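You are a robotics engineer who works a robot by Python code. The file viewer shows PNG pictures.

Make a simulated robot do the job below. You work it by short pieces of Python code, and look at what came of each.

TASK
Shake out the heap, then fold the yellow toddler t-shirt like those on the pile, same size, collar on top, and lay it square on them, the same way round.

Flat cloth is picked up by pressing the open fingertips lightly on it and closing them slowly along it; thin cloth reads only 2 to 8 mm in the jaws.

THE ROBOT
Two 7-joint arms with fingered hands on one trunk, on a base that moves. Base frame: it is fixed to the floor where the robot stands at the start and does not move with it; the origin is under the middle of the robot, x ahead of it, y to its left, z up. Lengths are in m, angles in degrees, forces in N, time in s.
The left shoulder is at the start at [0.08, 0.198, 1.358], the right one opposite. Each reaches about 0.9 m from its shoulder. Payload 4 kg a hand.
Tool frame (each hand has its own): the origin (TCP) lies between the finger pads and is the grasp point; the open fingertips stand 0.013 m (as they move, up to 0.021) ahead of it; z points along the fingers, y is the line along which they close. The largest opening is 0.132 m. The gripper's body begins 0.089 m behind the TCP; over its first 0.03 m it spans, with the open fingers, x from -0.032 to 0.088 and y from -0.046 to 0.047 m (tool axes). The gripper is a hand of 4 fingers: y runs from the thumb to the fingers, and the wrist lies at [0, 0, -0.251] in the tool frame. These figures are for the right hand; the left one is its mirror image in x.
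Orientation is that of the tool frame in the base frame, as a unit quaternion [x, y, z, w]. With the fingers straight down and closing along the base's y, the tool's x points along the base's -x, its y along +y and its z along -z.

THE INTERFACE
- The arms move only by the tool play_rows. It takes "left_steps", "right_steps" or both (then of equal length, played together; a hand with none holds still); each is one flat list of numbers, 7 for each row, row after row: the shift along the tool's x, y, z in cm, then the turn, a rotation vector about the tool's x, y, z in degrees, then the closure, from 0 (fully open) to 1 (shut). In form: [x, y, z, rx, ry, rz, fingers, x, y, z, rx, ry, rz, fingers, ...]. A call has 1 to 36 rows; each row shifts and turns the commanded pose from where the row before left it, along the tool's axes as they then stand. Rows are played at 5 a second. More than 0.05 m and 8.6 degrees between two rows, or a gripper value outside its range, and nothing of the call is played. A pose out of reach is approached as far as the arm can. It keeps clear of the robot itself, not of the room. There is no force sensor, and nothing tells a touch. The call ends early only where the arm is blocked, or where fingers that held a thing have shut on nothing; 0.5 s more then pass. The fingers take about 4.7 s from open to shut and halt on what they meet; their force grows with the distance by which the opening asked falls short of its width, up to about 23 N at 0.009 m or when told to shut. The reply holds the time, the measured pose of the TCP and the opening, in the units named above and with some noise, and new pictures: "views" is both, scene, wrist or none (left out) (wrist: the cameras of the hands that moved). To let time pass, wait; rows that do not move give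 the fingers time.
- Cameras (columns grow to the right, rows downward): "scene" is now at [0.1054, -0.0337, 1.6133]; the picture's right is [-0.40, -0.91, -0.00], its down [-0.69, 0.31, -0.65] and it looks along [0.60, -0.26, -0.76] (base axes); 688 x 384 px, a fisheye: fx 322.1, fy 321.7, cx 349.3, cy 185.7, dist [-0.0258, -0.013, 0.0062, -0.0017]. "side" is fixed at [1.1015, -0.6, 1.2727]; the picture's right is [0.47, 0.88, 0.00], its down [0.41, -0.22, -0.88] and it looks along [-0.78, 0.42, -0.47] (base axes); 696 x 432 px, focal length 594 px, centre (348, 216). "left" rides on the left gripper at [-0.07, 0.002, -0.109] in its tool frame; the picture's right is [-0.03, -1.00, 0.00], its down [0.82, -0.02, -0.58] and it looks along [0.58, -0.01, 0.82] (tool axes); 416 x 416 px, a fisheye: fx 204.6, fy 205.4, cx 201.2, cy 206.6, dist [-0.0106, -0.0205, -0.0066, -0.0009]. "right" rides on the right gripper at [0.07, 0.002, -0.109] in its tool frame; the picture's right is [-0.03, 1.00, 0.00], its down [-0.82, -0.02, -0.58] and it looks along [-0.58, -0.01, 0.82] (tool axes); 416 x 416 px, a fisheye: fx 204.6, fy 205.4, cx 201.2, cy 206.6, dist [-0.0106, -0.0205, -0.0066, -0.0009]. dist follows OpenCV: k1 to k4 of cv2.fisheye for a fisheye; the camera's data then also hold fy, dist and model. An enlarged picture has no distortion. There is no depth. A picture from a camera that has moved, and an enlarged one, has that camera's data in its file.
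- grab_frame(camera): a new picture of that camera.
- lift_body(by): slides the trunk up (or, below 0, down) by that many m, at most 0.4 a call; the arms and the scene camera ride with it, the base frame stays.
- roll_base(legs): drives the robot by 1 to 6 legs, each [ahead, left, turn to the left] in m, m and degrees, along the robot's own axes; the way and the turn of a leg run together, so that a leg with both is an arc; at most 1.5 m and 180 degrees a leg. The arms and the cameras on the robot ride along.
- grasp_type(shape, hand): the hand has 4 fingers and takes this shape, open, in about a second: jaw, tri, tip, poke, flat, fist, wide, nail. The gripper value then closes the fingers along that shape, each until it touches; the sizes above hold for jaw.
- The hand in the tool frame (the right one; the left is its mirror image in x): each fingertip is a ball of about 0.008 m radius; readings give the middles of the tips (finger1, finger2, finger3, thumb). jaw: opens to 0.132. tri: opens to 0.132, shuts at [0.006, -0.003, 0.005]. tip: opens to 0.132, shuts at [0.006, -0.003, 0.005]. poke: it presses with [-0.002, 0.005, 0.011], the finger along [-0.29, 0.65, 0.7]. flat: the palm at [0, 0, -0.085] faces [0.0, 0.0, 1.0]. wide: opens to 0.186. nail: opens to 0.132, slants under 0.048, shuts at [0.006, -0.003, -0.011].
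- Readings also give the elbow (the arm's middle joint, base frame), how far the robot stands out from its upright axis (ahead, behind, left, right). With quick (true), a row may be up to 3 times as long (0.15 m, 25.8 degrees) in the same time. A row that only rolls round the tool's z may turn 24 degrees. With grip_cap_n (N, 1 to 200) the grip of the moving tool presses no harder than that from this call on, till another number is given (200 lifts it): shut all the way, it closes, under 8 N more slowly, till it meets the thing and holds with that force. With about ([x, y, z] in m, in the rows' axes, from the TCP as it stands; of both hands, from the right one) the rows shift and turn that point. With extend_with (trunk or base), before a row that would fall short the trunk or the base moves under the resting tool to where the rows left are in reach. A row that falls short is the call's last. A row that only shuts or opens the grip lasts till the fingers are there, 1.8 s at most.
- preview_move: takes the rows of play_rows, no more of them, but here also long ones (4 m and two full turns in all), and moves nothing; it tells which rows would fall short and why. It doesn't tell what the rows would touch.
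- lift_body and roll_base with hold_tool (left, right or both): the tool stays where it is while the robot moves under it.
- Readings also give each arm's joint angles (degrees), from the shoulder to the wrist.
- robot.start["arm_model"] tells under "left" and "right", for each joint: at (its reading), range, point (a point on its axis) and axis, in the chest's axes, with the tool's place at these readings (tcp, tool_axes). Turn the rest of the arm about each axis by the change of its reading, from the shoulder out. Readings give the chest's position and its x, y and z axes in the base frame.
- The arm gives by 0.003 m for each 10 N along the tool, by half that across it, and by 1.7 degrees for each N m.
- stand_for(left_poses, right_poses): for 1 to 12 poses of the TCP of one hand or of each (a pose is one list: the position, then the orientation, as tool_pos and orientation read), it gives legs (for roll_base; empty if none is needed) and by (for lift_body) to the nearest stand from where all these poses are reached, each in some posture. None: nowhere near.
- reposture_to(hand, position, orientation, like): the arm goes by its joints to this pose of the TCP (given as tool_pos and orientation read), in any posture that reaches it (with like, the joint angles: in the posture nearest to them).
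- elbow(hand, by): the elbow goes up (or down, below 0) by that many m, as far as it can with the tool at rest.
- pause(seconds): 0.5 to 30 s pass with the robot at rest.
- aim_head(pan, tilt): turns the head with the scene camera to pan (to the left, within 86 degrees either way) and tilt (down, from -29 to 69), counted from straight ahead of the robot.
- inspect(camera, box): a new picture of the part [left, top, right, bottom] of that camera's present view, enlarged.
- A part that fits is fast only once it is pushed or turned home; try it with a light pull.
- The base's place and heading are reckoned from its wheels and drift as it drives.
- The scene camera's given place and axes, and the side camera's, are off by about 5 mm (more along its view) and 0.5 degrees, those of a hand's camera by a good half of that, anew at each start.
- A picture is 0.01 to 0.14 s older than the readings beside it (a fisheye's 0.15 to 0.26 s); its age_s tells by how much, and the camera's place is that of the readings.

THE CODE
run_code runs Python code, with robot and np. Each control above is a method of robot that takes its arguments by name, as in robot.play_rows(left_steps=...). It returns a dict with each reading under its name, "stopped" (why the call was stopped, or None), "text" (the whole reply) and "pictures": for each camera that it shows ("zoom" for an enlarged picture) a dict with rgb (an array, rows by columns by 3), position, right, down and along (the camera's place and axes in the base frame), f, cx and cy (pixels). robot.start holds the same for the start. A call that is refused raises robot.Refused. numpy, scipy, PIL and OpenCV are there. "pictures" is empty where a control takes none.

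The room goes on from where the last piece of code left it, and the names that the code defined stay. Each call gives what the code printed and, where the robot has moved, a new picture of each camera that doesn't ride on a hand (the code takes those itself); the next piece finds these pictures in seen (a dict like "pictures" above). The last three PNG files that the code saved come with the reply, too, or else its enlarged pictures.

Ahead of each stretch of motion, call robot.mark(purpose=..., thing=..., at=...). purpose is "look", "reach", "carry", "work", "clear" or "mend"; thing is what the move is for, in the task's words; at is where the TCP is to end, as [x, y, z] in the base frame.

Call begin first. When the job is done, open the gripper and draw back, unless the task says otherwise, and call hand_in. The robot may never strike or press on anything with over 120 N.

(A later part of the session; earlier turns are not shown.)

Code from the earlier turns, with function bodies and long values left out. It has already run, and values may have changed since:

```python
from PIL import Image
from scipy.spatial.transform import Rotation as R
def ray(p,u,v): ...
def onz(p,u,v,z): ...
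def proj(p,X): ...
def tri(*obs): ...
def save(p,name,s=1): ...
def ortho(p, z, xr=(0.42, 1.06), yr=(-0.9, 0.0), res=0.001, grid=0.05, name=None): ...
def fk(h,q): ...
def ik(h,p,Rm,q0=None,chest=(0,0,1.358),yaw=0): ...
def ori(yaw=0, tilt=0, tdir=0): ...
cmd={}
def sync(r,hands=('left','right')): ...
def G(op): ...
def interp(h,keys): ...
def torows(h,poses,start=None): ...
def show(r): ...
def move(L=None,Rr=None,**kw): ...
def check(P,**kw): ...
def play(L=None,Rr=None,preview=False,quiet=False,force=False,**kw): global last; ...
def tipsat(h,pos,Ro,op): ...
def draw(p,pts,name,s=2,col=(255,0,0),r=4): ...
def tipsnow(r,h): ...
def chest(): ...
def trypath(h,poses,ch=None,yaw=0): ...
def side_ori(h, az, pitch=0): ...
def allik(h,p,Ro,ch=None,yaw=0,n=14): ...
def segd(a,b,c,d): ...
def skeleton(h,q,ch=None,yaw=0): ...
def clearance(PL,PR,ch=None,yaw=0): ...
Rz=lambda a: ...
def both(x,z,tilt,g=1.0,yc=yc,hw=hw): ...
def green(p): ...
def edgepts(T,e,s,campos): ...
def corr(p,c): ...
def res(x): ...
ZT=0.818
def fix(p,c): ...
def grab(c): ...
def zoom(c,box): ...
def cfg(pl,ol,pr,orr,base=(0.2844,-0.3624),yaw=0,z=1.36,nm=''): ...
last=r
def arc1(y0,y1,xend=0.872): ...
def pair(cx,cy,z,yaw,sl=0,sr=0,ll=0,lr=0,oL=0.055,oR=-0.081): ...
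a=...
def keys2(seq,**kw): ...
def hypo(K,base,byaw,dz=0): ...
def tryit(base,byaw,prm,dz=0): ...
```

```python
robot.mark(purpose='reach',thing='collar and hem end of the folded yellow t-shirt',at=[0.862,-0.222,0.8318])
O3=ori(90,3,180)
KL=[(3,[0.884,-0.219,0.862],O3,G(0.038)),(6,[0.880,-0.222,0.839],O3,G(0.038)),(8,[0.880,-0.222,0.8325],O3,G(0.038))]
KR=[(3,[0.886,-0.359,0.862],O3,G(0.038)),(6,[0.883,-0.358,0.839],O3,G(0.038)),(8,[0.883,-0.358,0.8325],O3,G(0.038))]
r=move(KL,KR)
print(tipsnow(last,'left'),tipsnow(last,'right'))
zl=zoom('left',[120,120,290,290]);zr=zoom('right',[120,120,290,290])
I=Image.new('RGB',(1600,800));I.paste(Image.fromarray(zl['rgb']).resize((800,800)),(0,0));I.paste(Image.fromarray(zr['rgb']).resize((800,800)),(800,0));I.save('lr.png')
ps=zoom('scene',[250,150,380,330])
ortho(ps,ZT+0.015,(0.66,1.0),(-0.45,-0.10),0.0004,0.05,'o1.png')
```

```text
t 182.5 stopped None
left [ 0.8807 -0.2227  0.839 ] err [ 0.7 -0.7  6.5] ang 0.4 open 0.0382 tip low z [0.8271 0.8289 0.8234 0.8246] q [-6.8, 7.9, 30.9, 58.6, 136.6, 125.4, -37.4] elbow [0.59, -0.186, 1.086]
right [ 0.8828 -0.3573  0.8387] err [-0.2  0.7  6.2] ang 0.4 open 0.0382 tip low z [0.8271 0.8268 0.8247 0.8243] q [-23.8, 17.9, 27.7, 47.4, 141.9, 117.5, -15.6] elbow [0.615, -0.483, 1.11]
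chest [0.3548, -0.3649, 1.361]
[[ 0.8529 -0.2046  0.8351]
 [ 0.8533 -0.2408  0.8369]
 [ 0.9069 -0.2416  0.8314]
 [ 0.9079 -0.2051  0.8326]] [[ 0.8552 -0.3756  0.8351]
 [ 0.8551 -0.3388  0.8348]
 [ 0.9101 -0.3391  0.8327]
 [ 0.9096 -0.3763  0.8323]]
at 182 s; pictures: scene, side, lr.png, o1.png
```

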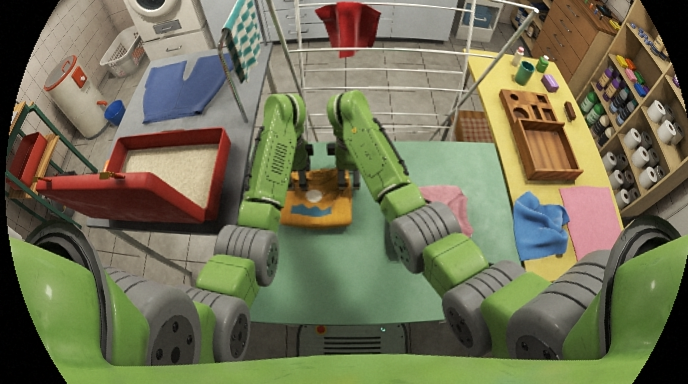

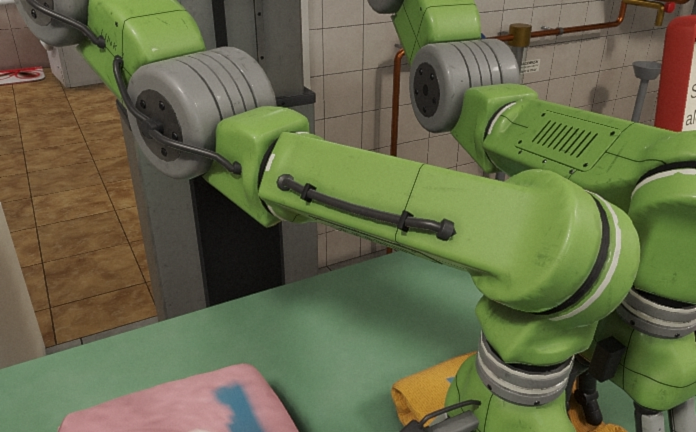

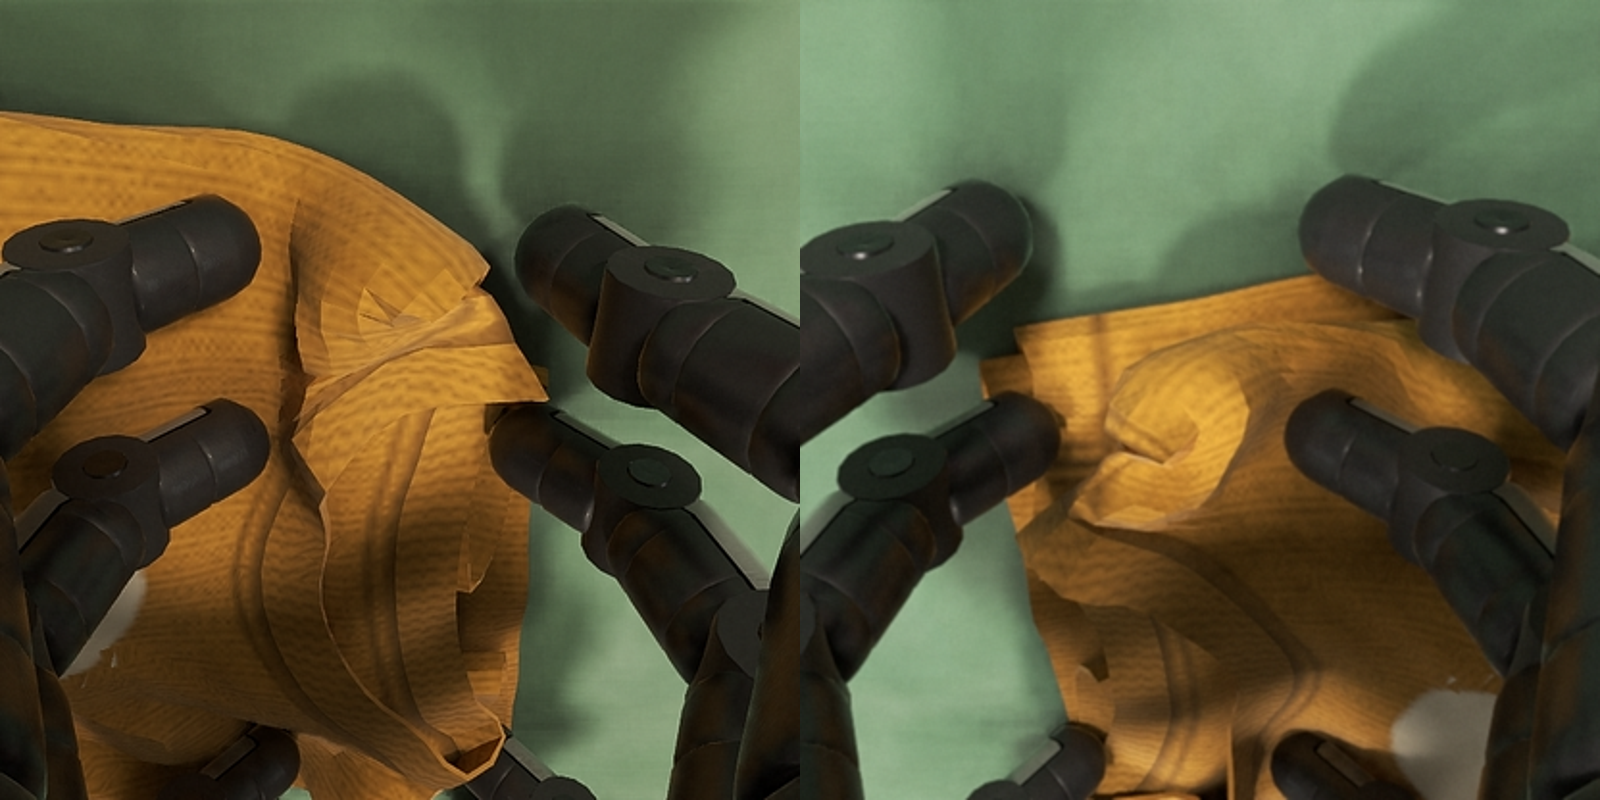

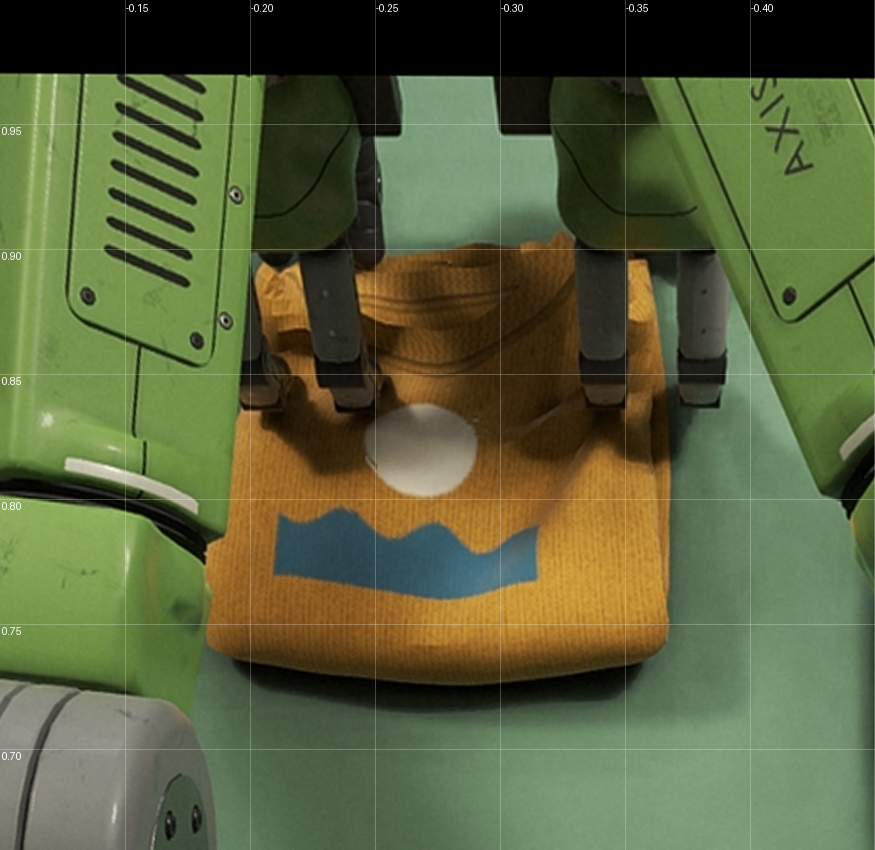

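```python
robot.mark(purpose='reach',thing='collar and hem end of the folded yellow t-shirt',at=[0.861,-0.222,0.834])
def scoop(near,dz,ops):
    P=[]
    for op in ops:
        d=max(op,0.006)+0.016;th=min(np.degrees(np.arcsin(dz/d)),14)
        o=ori(90,th,180);a=max(op,0.002)/2+0.008
        P.append((np.array(near)-o.apply([0,a,0.005]),o,G(op)))
    return P
ops=[0.038,0.038,0.034,0.030,0.026,0.022,0.018,0.014,0.010,0.005,0,0,0]
PL=scoop([0.853,-0.222,0.8308],0.0062,ops);PR=scoop([0.855,-0.358,0.8298],0.0050,ops)
print([p[0].round(4).tolist() for p in PL[::3]])
r=play(PL,PR)
print(tipsnow(last,'left'),tipsnow(last,'right'))
zl=zoom('left',[120,120,290,290]);zr=zoom('right',[120,120,290,290])
I=Image.new('RGB',(1600,800));I.paste(Image.fromarray(zl['rgb']).resize((800,800)),(0,0));I.paste(Image.fromarray(zr['rgb']).resize((800,800)),(800,0));I.save('lr.png')
ps=zoom('scene',[250,150,380,330])
ortho(ps,ZT+0.015,(0.66,1.0),(-0.45,-0.10),0.0004,0.05,'o1.png')
```

```text
[[0.8804, -0.222, 0.8327], [0.8765, -0.222, 0.8327], [0.8706, -0.222, 0.8326], [0.8644, -0.222, 0.8331], [0.8629, -0.222, 0.8335]]
t 185.6 stopped None
left [ 0.8656 -0.2229  0.8375] err [ 2.6577 -0.9     4.0258] ang 0.4 open 0.0151 tip low z [0.8298 0.8303 0.8265 0.8252] q [-6.4, 14.0, 30.9, 47.8, 131.5, 134.8, -43.7] elbow [0.618, -0.188, 1.104]
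right [ 0.8662 -0.357   0.8369] err [1.2992 1.     4.2763] ang 0.6 open 0.0 tip low z [0.8242 0.8281 0.8246 0.822 ] q [-22.8, 24.7, 25.2, 38.5, 141.8, 124.3, -20.1] elbow [0.64, -0.476, 1.128]
chest [0.3573, -0.3648, 1.3608]
[[ 0.8581 -0.2051  0.8378]
 [ 0.8548 -0.2406  0.8383]
 [ 0.872  -0.2403  0.8345]
 [ 0.8739 -0.2045  0.8332]] [[ 0.8589 -0.3745  0.8322]
 [ 0.8522 -0.3396  0.8361]
 [ 0.8723 -0.3394  0.8326]
 [ 0.8698 -0.3751  0.83  ]]
at 186 s; pictures: scene, side, lr.png, o1.png
```

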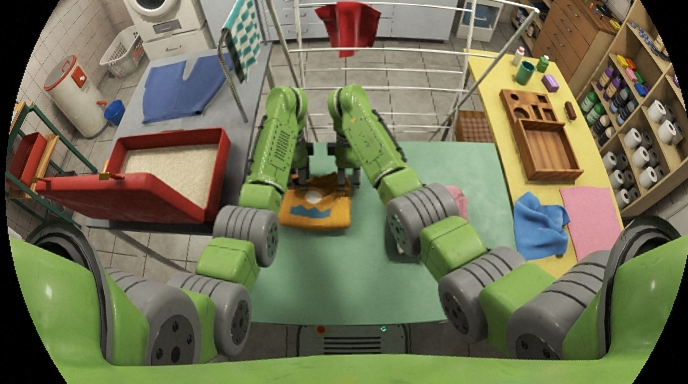

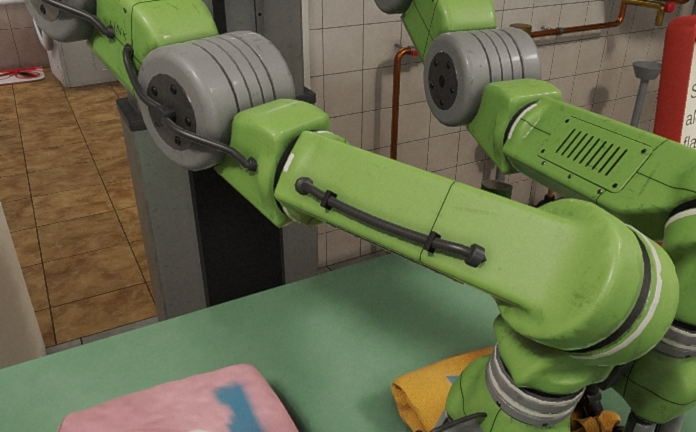

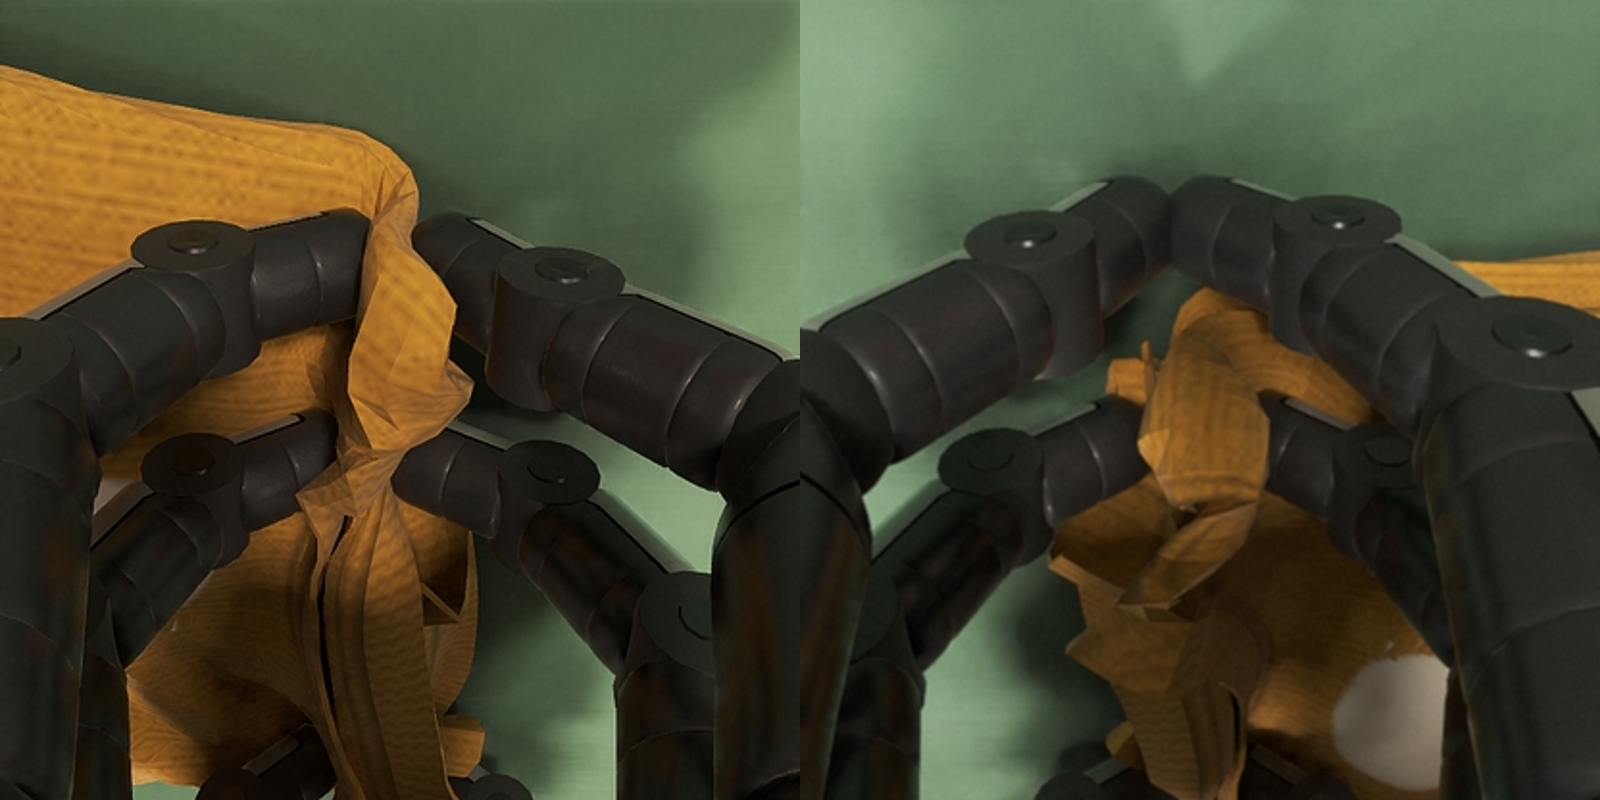

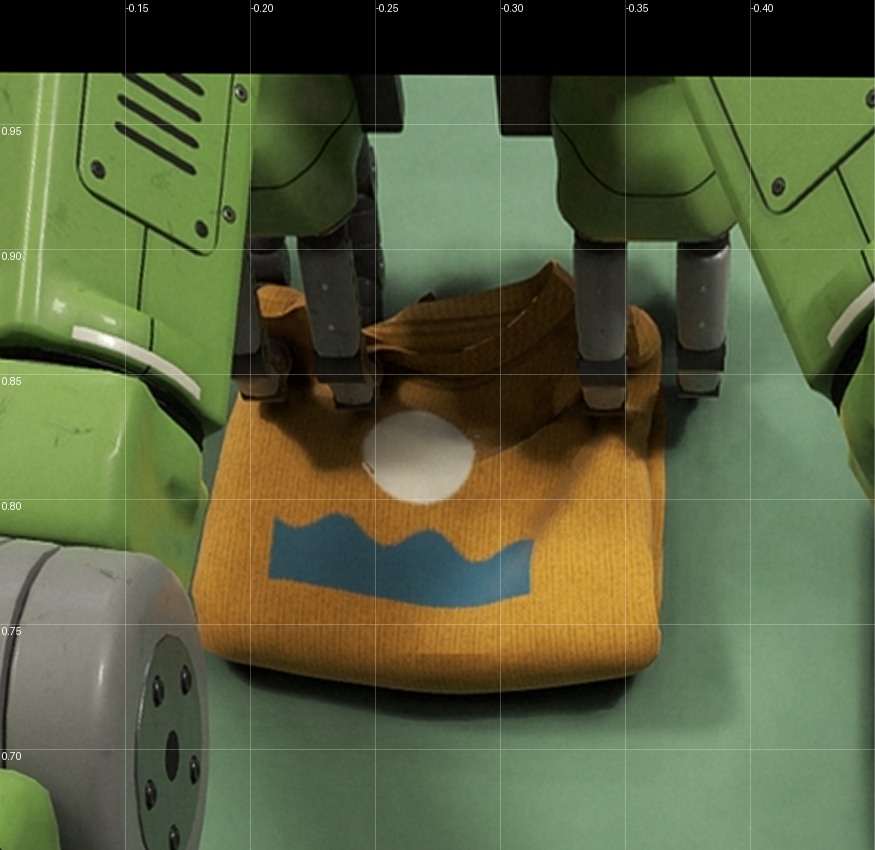

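```python
robot.mark(purpose='carry',thing='folded yellow t-shirt',at=[0.79,-0.222,1.04])
a=pair(0.848,-0.277,0.895,0,0,0,8,8)
r=move([(6,a[0],a[1],1.0)],[(6,a[2],a[3],1.0)])
print(tipsnow(last,'left'),tipsnow(last,'right'))
zl=zoom('left',[80,90,320,330]);zr=zoom('right',[90,90,330,330])
I=Image.new('RGB',(1600,800));I.paste(Image.fromarray(zl['rgb']).resize((800,800)),(0,0));I.paste(Image.fromarray(zr['rgb']).resize((800,800)),(800,0));I.save('lr.png')
save(zoom('side',[380,270,660,432]),'s.png',1.6)
```

```text
t 187.6 stopped None
left [ 0.848  -0.2224  0.8946] err [ 0.  -0.4 -0.4] ang 0.3 open 0.0123 tip low z [0.8861 0.8857 0.8831 0.8817] q [-7.0, -1.0, 48.0, 57.3, 121.9, 146.9, -51.8] elbow [0.578, -0.185, 1.105]
right [ 0.8479 -0.3574  0.8955] err [-0.1  0.6  0.5] ang 0.4 open 0.0 tip low z [0.8829 0.8864 0.8836 0.882 ] q [-24.6, 9.6, 43.2, 48.3, 130.4, 138.9, -27.3] elbow [0.602, -0.486, 1.122]
chest [0.3589, -0.3644, 1.3607]
[[ 0.8404 -0.2041  0.8941]
 [ 0.8356 -0.2404  0.8937]
 [ 0.8547 -0.2404  0.8911]
 [ 0.856  -0.2041  0.8897]] [[ 0.8417 -0.3745  0.8909]
 [ 0.835  -0.339   0.8944]
 [ 0.8544 -0.3398  0.8916]
 [ 0.8503 -0.3753  0.89  ]]
at 188 s; pictures: scene, side, lr.png, s.png
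```

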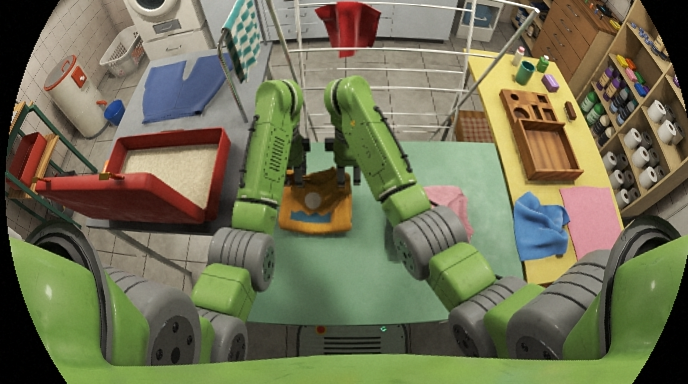

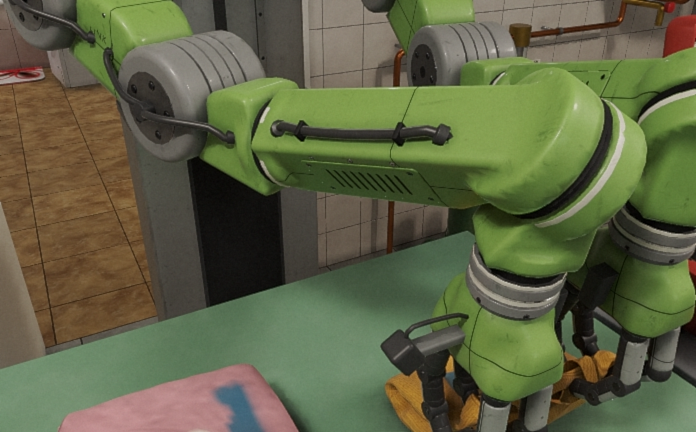

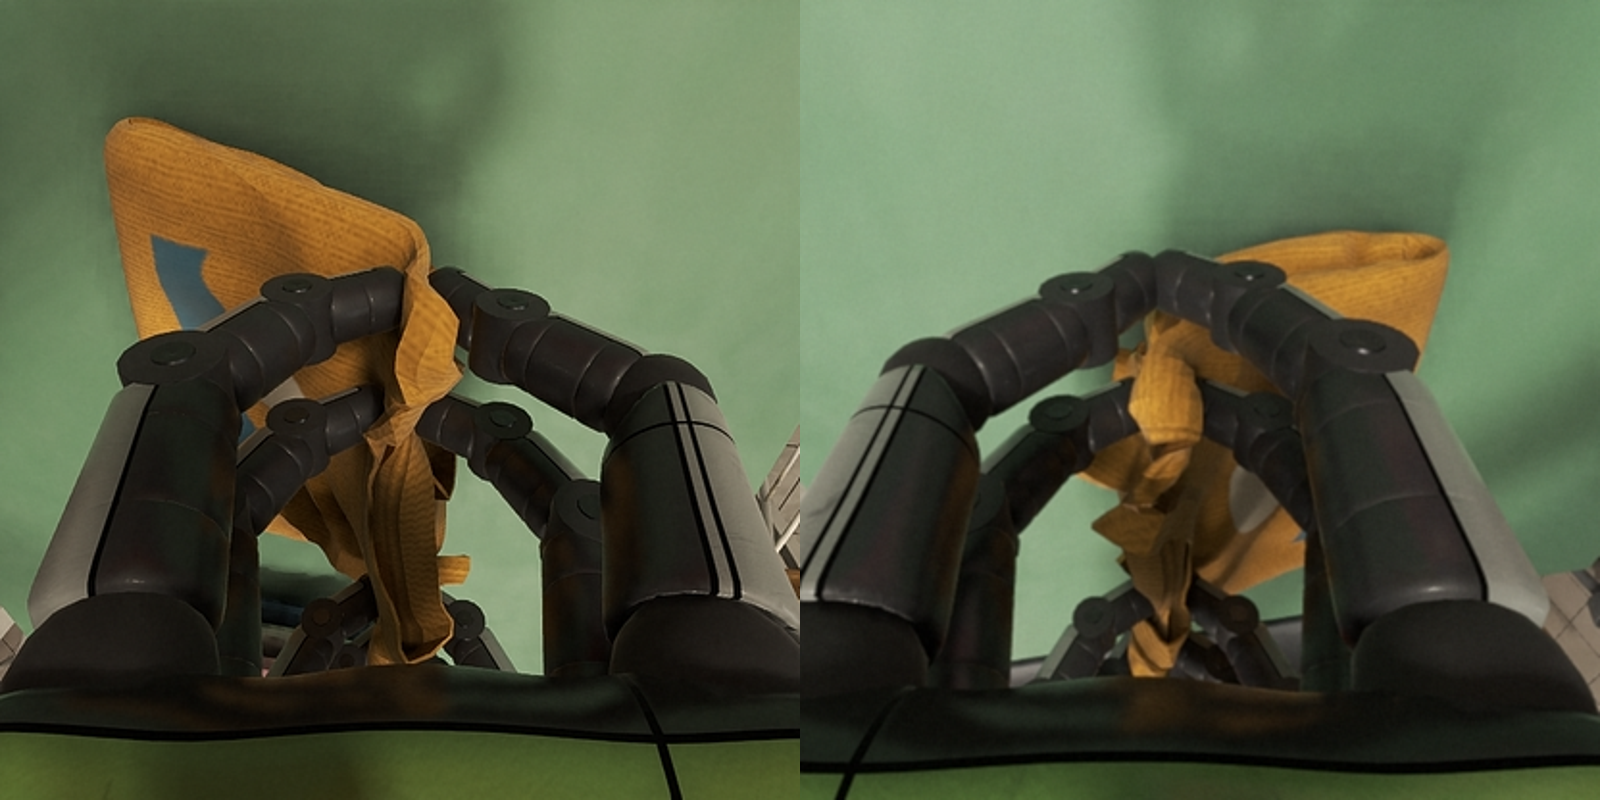

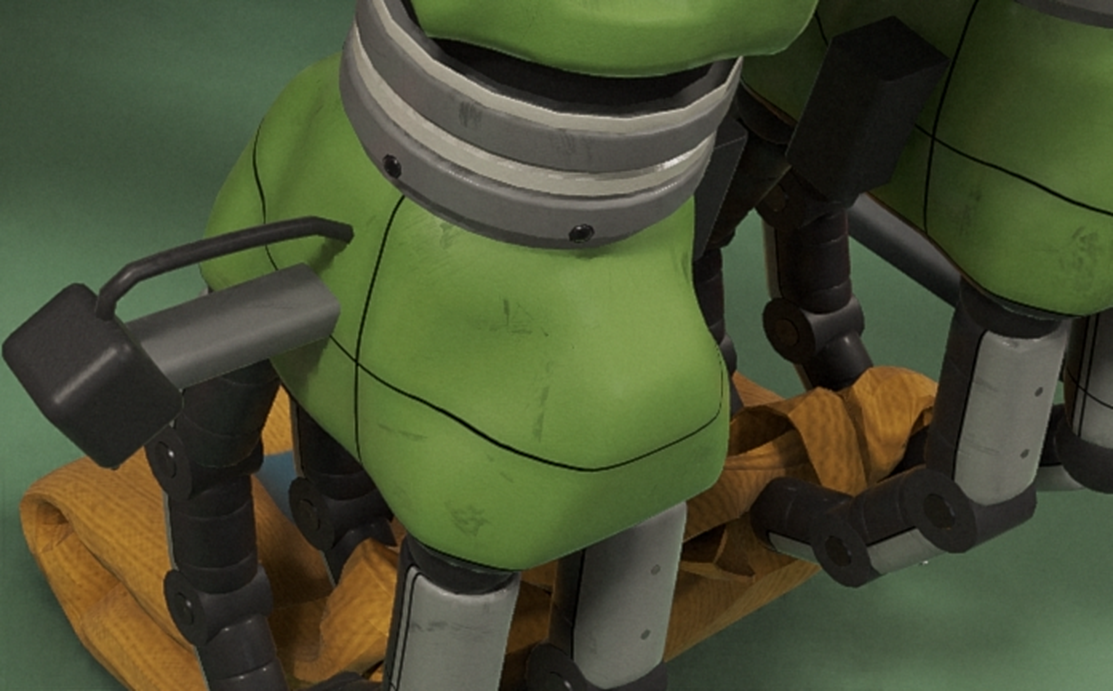

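```python
seq=[(4,(0.818,-0.277,0.950,0,0,0,3,5),1),(8,(0.790,-0.275,1.003,-6,0,1,-2,3),1),(12,(0.785,-0.268,1.036,-28,0,4,-6,4),1),(18,(0.775,-0.257,1.045,-65,0,8,-10,10),1)]
KL,KR=keys2(seq)
PL=interp('left',KL);PR=interp('right',KR)
play(PL,PR,preview=True);clearance(PL,PR)
r=play(PL[:11],PR[:11])
print(tipsnow(last,'left'),tipsnow(last,'right'))
save(zoom('side',[330,170,660,432]),'s.png',1.4)
I=Image.new('RGB',(1400,700));I.paste(Image.fromarray(grab('left')['rgb']).resize((700,700)),(0,0));I.paste(Image.fromarray(grab('right')['rgb']).resize((700,700)),(700,0));I.save('lr.png')
```

```text
left max step 1.62 6.2
right max step 1.7 6.18
every row is in reach
left fingertips at the last pose, as now bent (base frame): [[0.838, -0.221, 1.041], [0.804, -0.232, 1.04], [0.812, -0.249, 1.043], [0.845, -0.235, 1.043]]
right fingertips at the last pose, as now bent (base frame): [[0.683, -0.293, 1.038], [0.712, -0.272, 1.047], [0.721, -0.289, 1.044], [0.687, -0.301, 1.037]]
ik err 0.0 0.0 q [  -4.  -29.   94.   54.  127.  151. -119.] [-41. -28.  76.  81. 114. 164.  35.] clear [0.02 0.02 0.02 0.02 0.02 0.02 0.02 0.02 0.03 0.03 0.03 0.03 0.04 0.04
 0.04 0.04 0.04 0.03]
t 190.3 stopped None
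left [ 0.8066 -0.2197  1.0319] err [-0.2172 -0.1809  0.6466] ang 0.2 open 0.0121 tip low z [1.0223 1.0196 1.0221 1.0209] q [-7.0, -31.4, 87.8, 64.4, 114.5, 156.3, -81.9] elbow [0.507, -0.176, 1.158]
right [ 0.7546 -0.3441  1.0321] err [-0.6668  0.6707  0.8466] ang 0.2 open 0.0 tip low z [1.0181 1.0229 1.0217 1.0178] q [-31.3, -23.9, 86.7, 56.3, 110.2, 165.0, -19.0] elbow [0.519, -0.512, 1.166]
chest [0.3568, -0.3645, 1.3645]
[[ 0.8073 -0.1998  1.0303]
 [ 0.7905 -0.2319  1.0276]
 [ 0.8063 -0.2391  1.0301]
 [ 0.8219 -0.2063  1.0289]] [[ 0.7429 -0.3574  1.0261]
 [ 0.7497 -0.3222  1.0309]
 [ 0.7676 -0.3302  1.0297]
 [ 0.7507 -0.3615  1.0258]]
at 191 s; pictures: scene, side, s.png, lr.png
```

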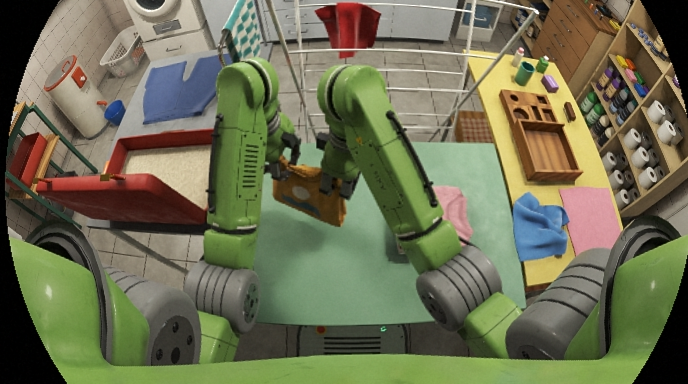

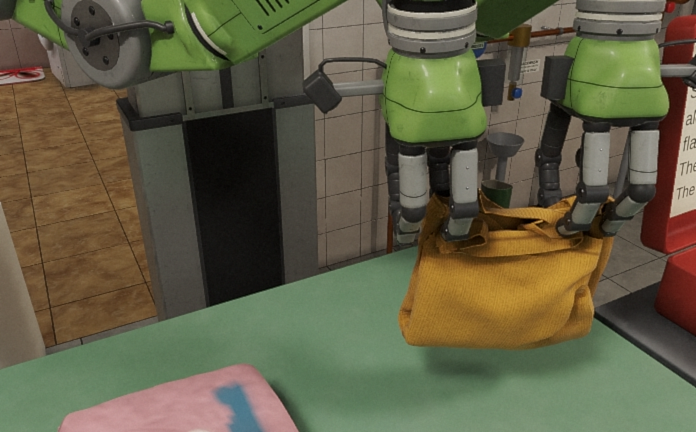

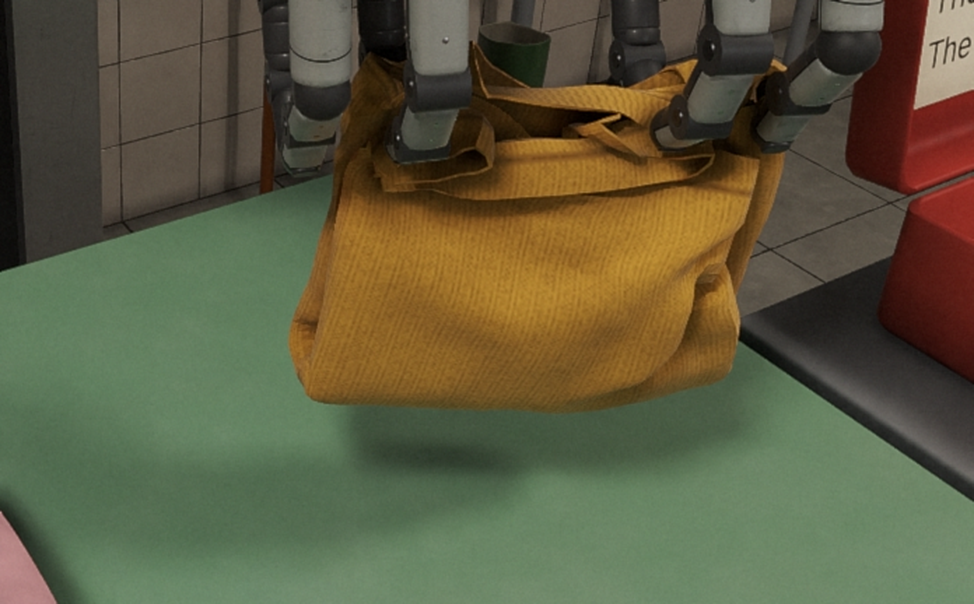

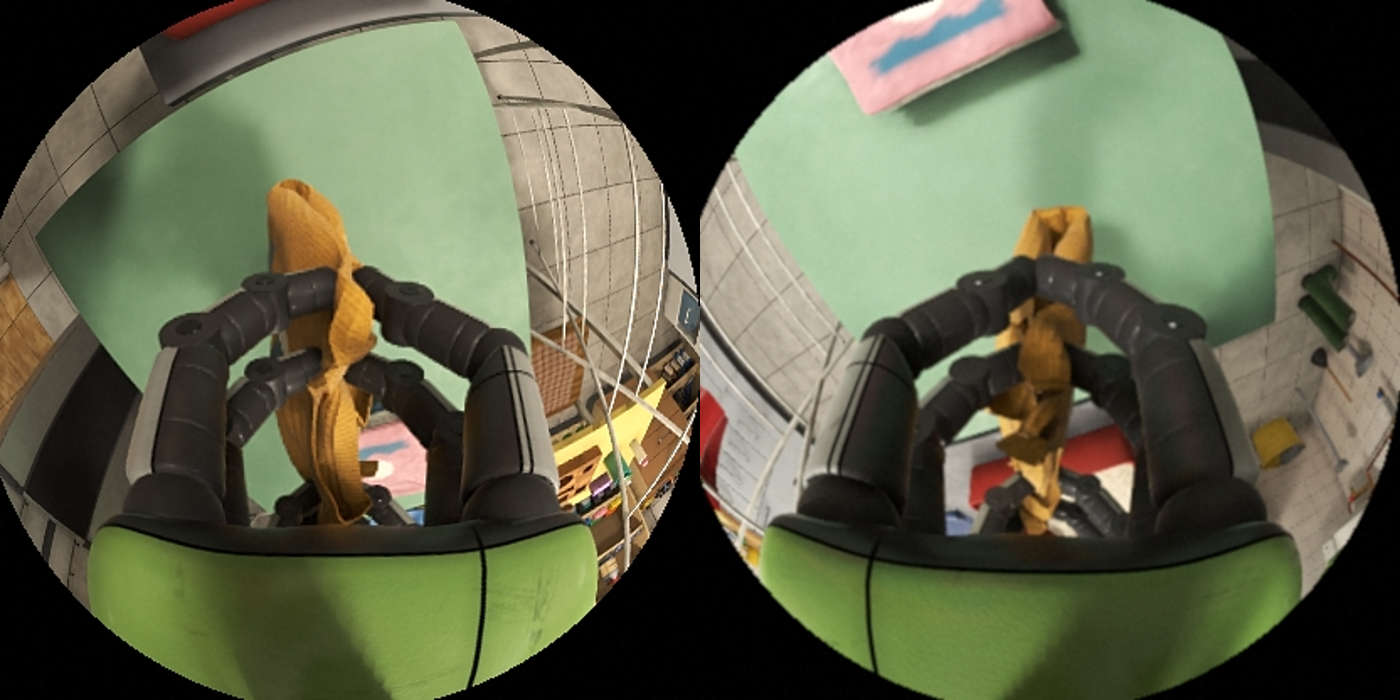

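```python
robot.mark(purpose='carry',thing='folded yellow t-shirt to the pile',at=[0.80,-0.48,1.045])
r=play(PL[11:],PR[11:])
r=robot.roll_base(legs=[[-0.0276,-0.0433,-25]]);last=r;print(r['text'][:1500]);sync(r);show(r)
print(cmd['left'][2],cmd['right'][2])
save(grab('side'),'s.png',2)
I=Image.new('RGB',(1400,700));I.paste(Image.fromarray(grab('left')['rgb']).resize((700,700)),(0,0));I.paste(Image.fromarray(grab('right')['rgb']).resize((700,700)),(700,0));I.save('lr.png')
import inspect as _i;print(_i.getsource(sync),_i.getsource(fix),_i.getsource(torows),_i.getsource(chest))
```

```text
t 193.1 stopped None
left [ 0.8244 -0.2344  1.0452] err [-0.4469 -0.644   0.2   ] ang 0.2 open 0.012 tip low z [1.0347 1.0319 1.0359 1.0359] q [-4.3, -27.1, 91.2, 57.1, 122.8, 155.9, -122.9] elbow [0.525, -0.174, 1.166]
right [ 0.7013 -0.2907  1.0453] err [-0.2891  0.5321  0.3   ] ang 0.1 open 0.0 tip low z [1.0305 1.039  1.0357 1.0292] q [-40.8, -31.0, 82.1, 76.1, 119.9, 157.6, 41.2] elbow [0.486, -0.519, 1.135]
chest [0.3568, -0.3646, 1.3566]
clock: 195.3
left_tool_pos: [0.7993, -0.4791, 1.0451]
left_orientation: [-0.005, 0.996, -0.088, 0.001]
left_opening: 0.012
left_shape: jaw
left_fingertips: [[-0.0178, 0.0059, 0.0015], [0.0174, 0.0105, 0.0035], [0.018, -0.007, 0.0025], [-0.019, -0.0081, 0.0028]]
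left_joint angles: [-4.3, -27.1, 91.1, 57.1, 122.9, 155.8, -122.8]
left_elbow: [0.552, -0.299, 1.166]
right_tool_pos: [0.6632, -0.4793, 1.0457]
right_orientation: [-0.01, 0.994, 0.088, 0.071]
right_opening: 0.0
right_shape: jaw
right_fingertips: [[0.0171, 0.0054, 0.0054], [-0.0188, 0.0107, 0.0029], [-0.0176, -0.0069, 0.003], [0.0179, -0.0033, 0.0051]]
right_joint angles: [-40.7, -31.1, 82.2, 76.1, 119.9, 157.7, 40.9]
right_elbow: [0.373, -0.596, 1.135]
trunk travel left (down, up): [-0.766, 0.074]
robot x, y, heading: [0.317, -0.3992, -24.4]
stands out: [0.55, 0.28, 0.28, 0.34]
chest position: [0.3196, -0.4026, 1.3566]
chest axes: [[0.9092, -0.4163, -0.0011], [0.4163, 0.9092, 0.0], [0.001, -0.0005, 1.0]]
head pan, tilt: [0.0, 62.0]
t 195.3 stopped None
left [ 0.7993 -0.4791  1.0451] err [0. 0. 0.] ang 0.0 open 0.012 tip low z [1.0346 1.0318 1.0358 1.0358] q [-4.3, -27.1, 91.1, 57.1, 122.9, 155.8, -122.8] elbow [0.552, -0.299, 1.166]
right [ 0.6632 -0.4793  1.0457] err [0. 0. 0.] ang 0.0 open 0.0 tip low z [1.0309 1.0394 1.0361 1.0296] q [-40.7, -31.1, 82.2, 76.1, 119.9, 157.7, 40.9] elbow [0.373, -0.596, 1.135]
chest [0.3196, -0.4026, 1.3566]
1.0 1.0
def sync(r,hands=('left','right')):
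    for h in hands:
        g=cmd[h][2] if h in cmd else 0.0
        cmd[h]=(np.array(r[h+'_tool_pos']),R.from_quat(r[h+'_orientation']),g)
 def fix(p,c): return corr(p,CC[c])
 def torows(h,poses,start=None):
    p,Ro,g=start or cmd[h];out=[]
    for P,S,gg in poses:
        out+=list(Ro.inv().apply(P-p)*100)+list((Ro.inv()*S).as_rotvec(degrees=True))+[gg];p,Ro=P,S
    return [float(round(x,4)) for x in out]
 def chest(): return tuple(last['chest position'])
at 196 s; pictures: scene, side, s.png, lr.png
```

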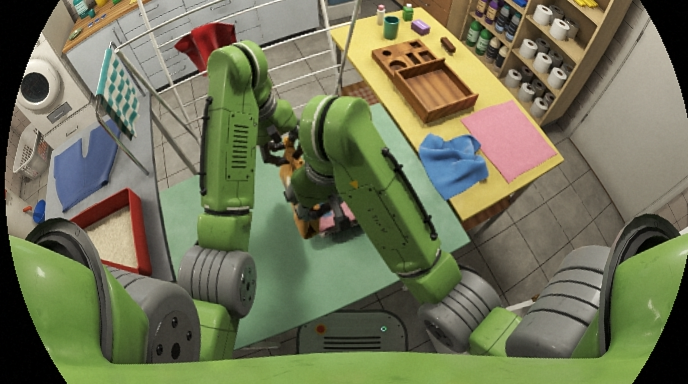

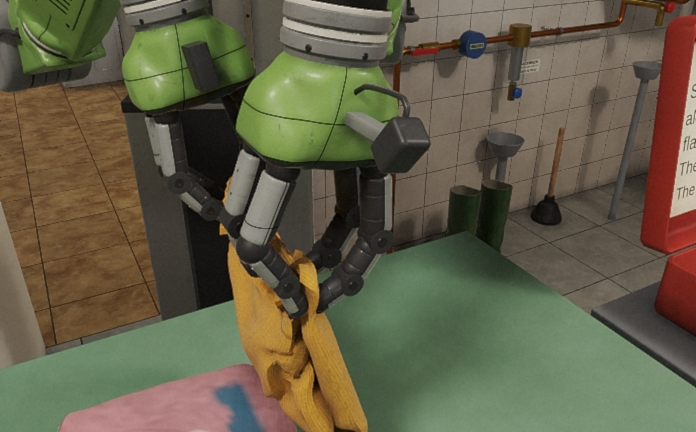

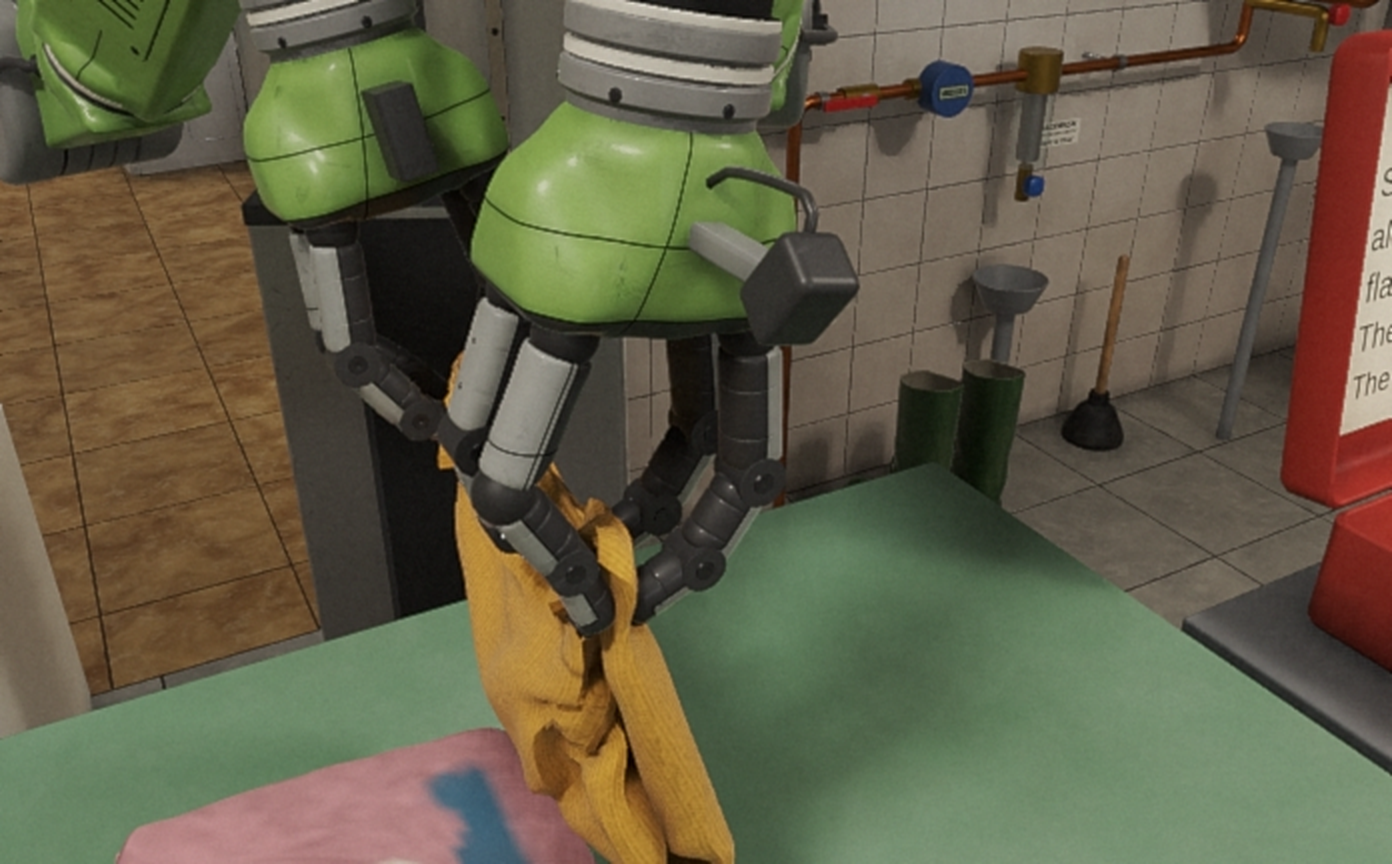

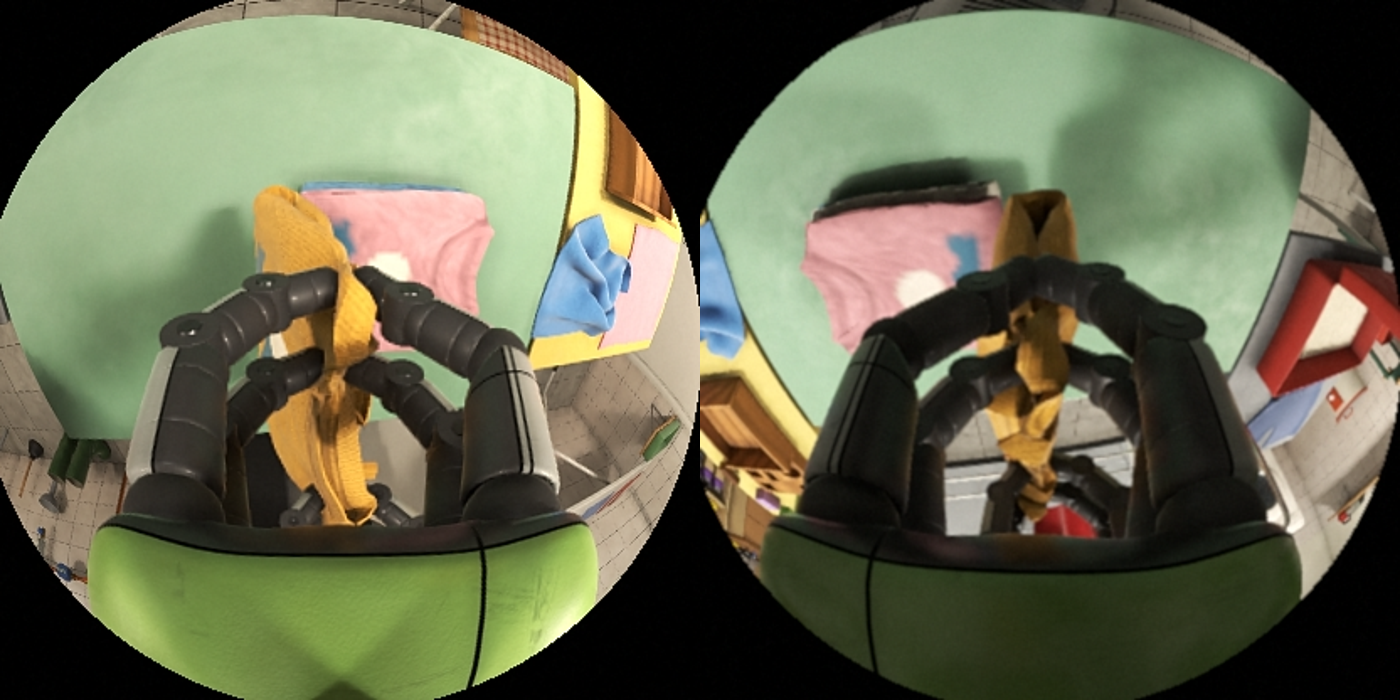

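```python
zl=zoom('left',[130,80,320,270]);zr=zoom('right',[50,70,240,260])
ortho(zl,0.866,(0.62,0.87),(-0.70,-0.42),0.0004,0.02,'ol.png')
ortho(zr,0.866,(0.62,0.87),(-0.70,-0.42),0.0004,0.02,'or.png')
I=Image.new('RGB',(1400,625));I.paste(Image.open('ol.png'),(0,0));I.paste(Image.open('or.png'),(700,0));I.save('olr.png')
ps=zoom('scene',[265,120,395,250]);save(ps,'zs.png',1)
I=Image.new('RGB',(1600,800));I.paste(Image.fromarray(zl['rgb']).resize((800,800)),(0,0));I.paste(Image.fromarray(zr['rgb']).resize((800,800)),(800,0));I.save('lr.png')
print(zl['rgb'].shape,zr['rgb'].shape,ps['rgb'].shape,zl['position'],zr['position'],ps['position'])
```

```text
(416, 416, 3) (416, 416, 3) (688, 688, 3) [ 0.8711 -0.4551  1.155 ] [ 0.5797 -0.4939  1.1413] [ 0.4109 -0.4434  1.5881]
at 196 s; pictures: olr.png, zs.png, lr.png
```

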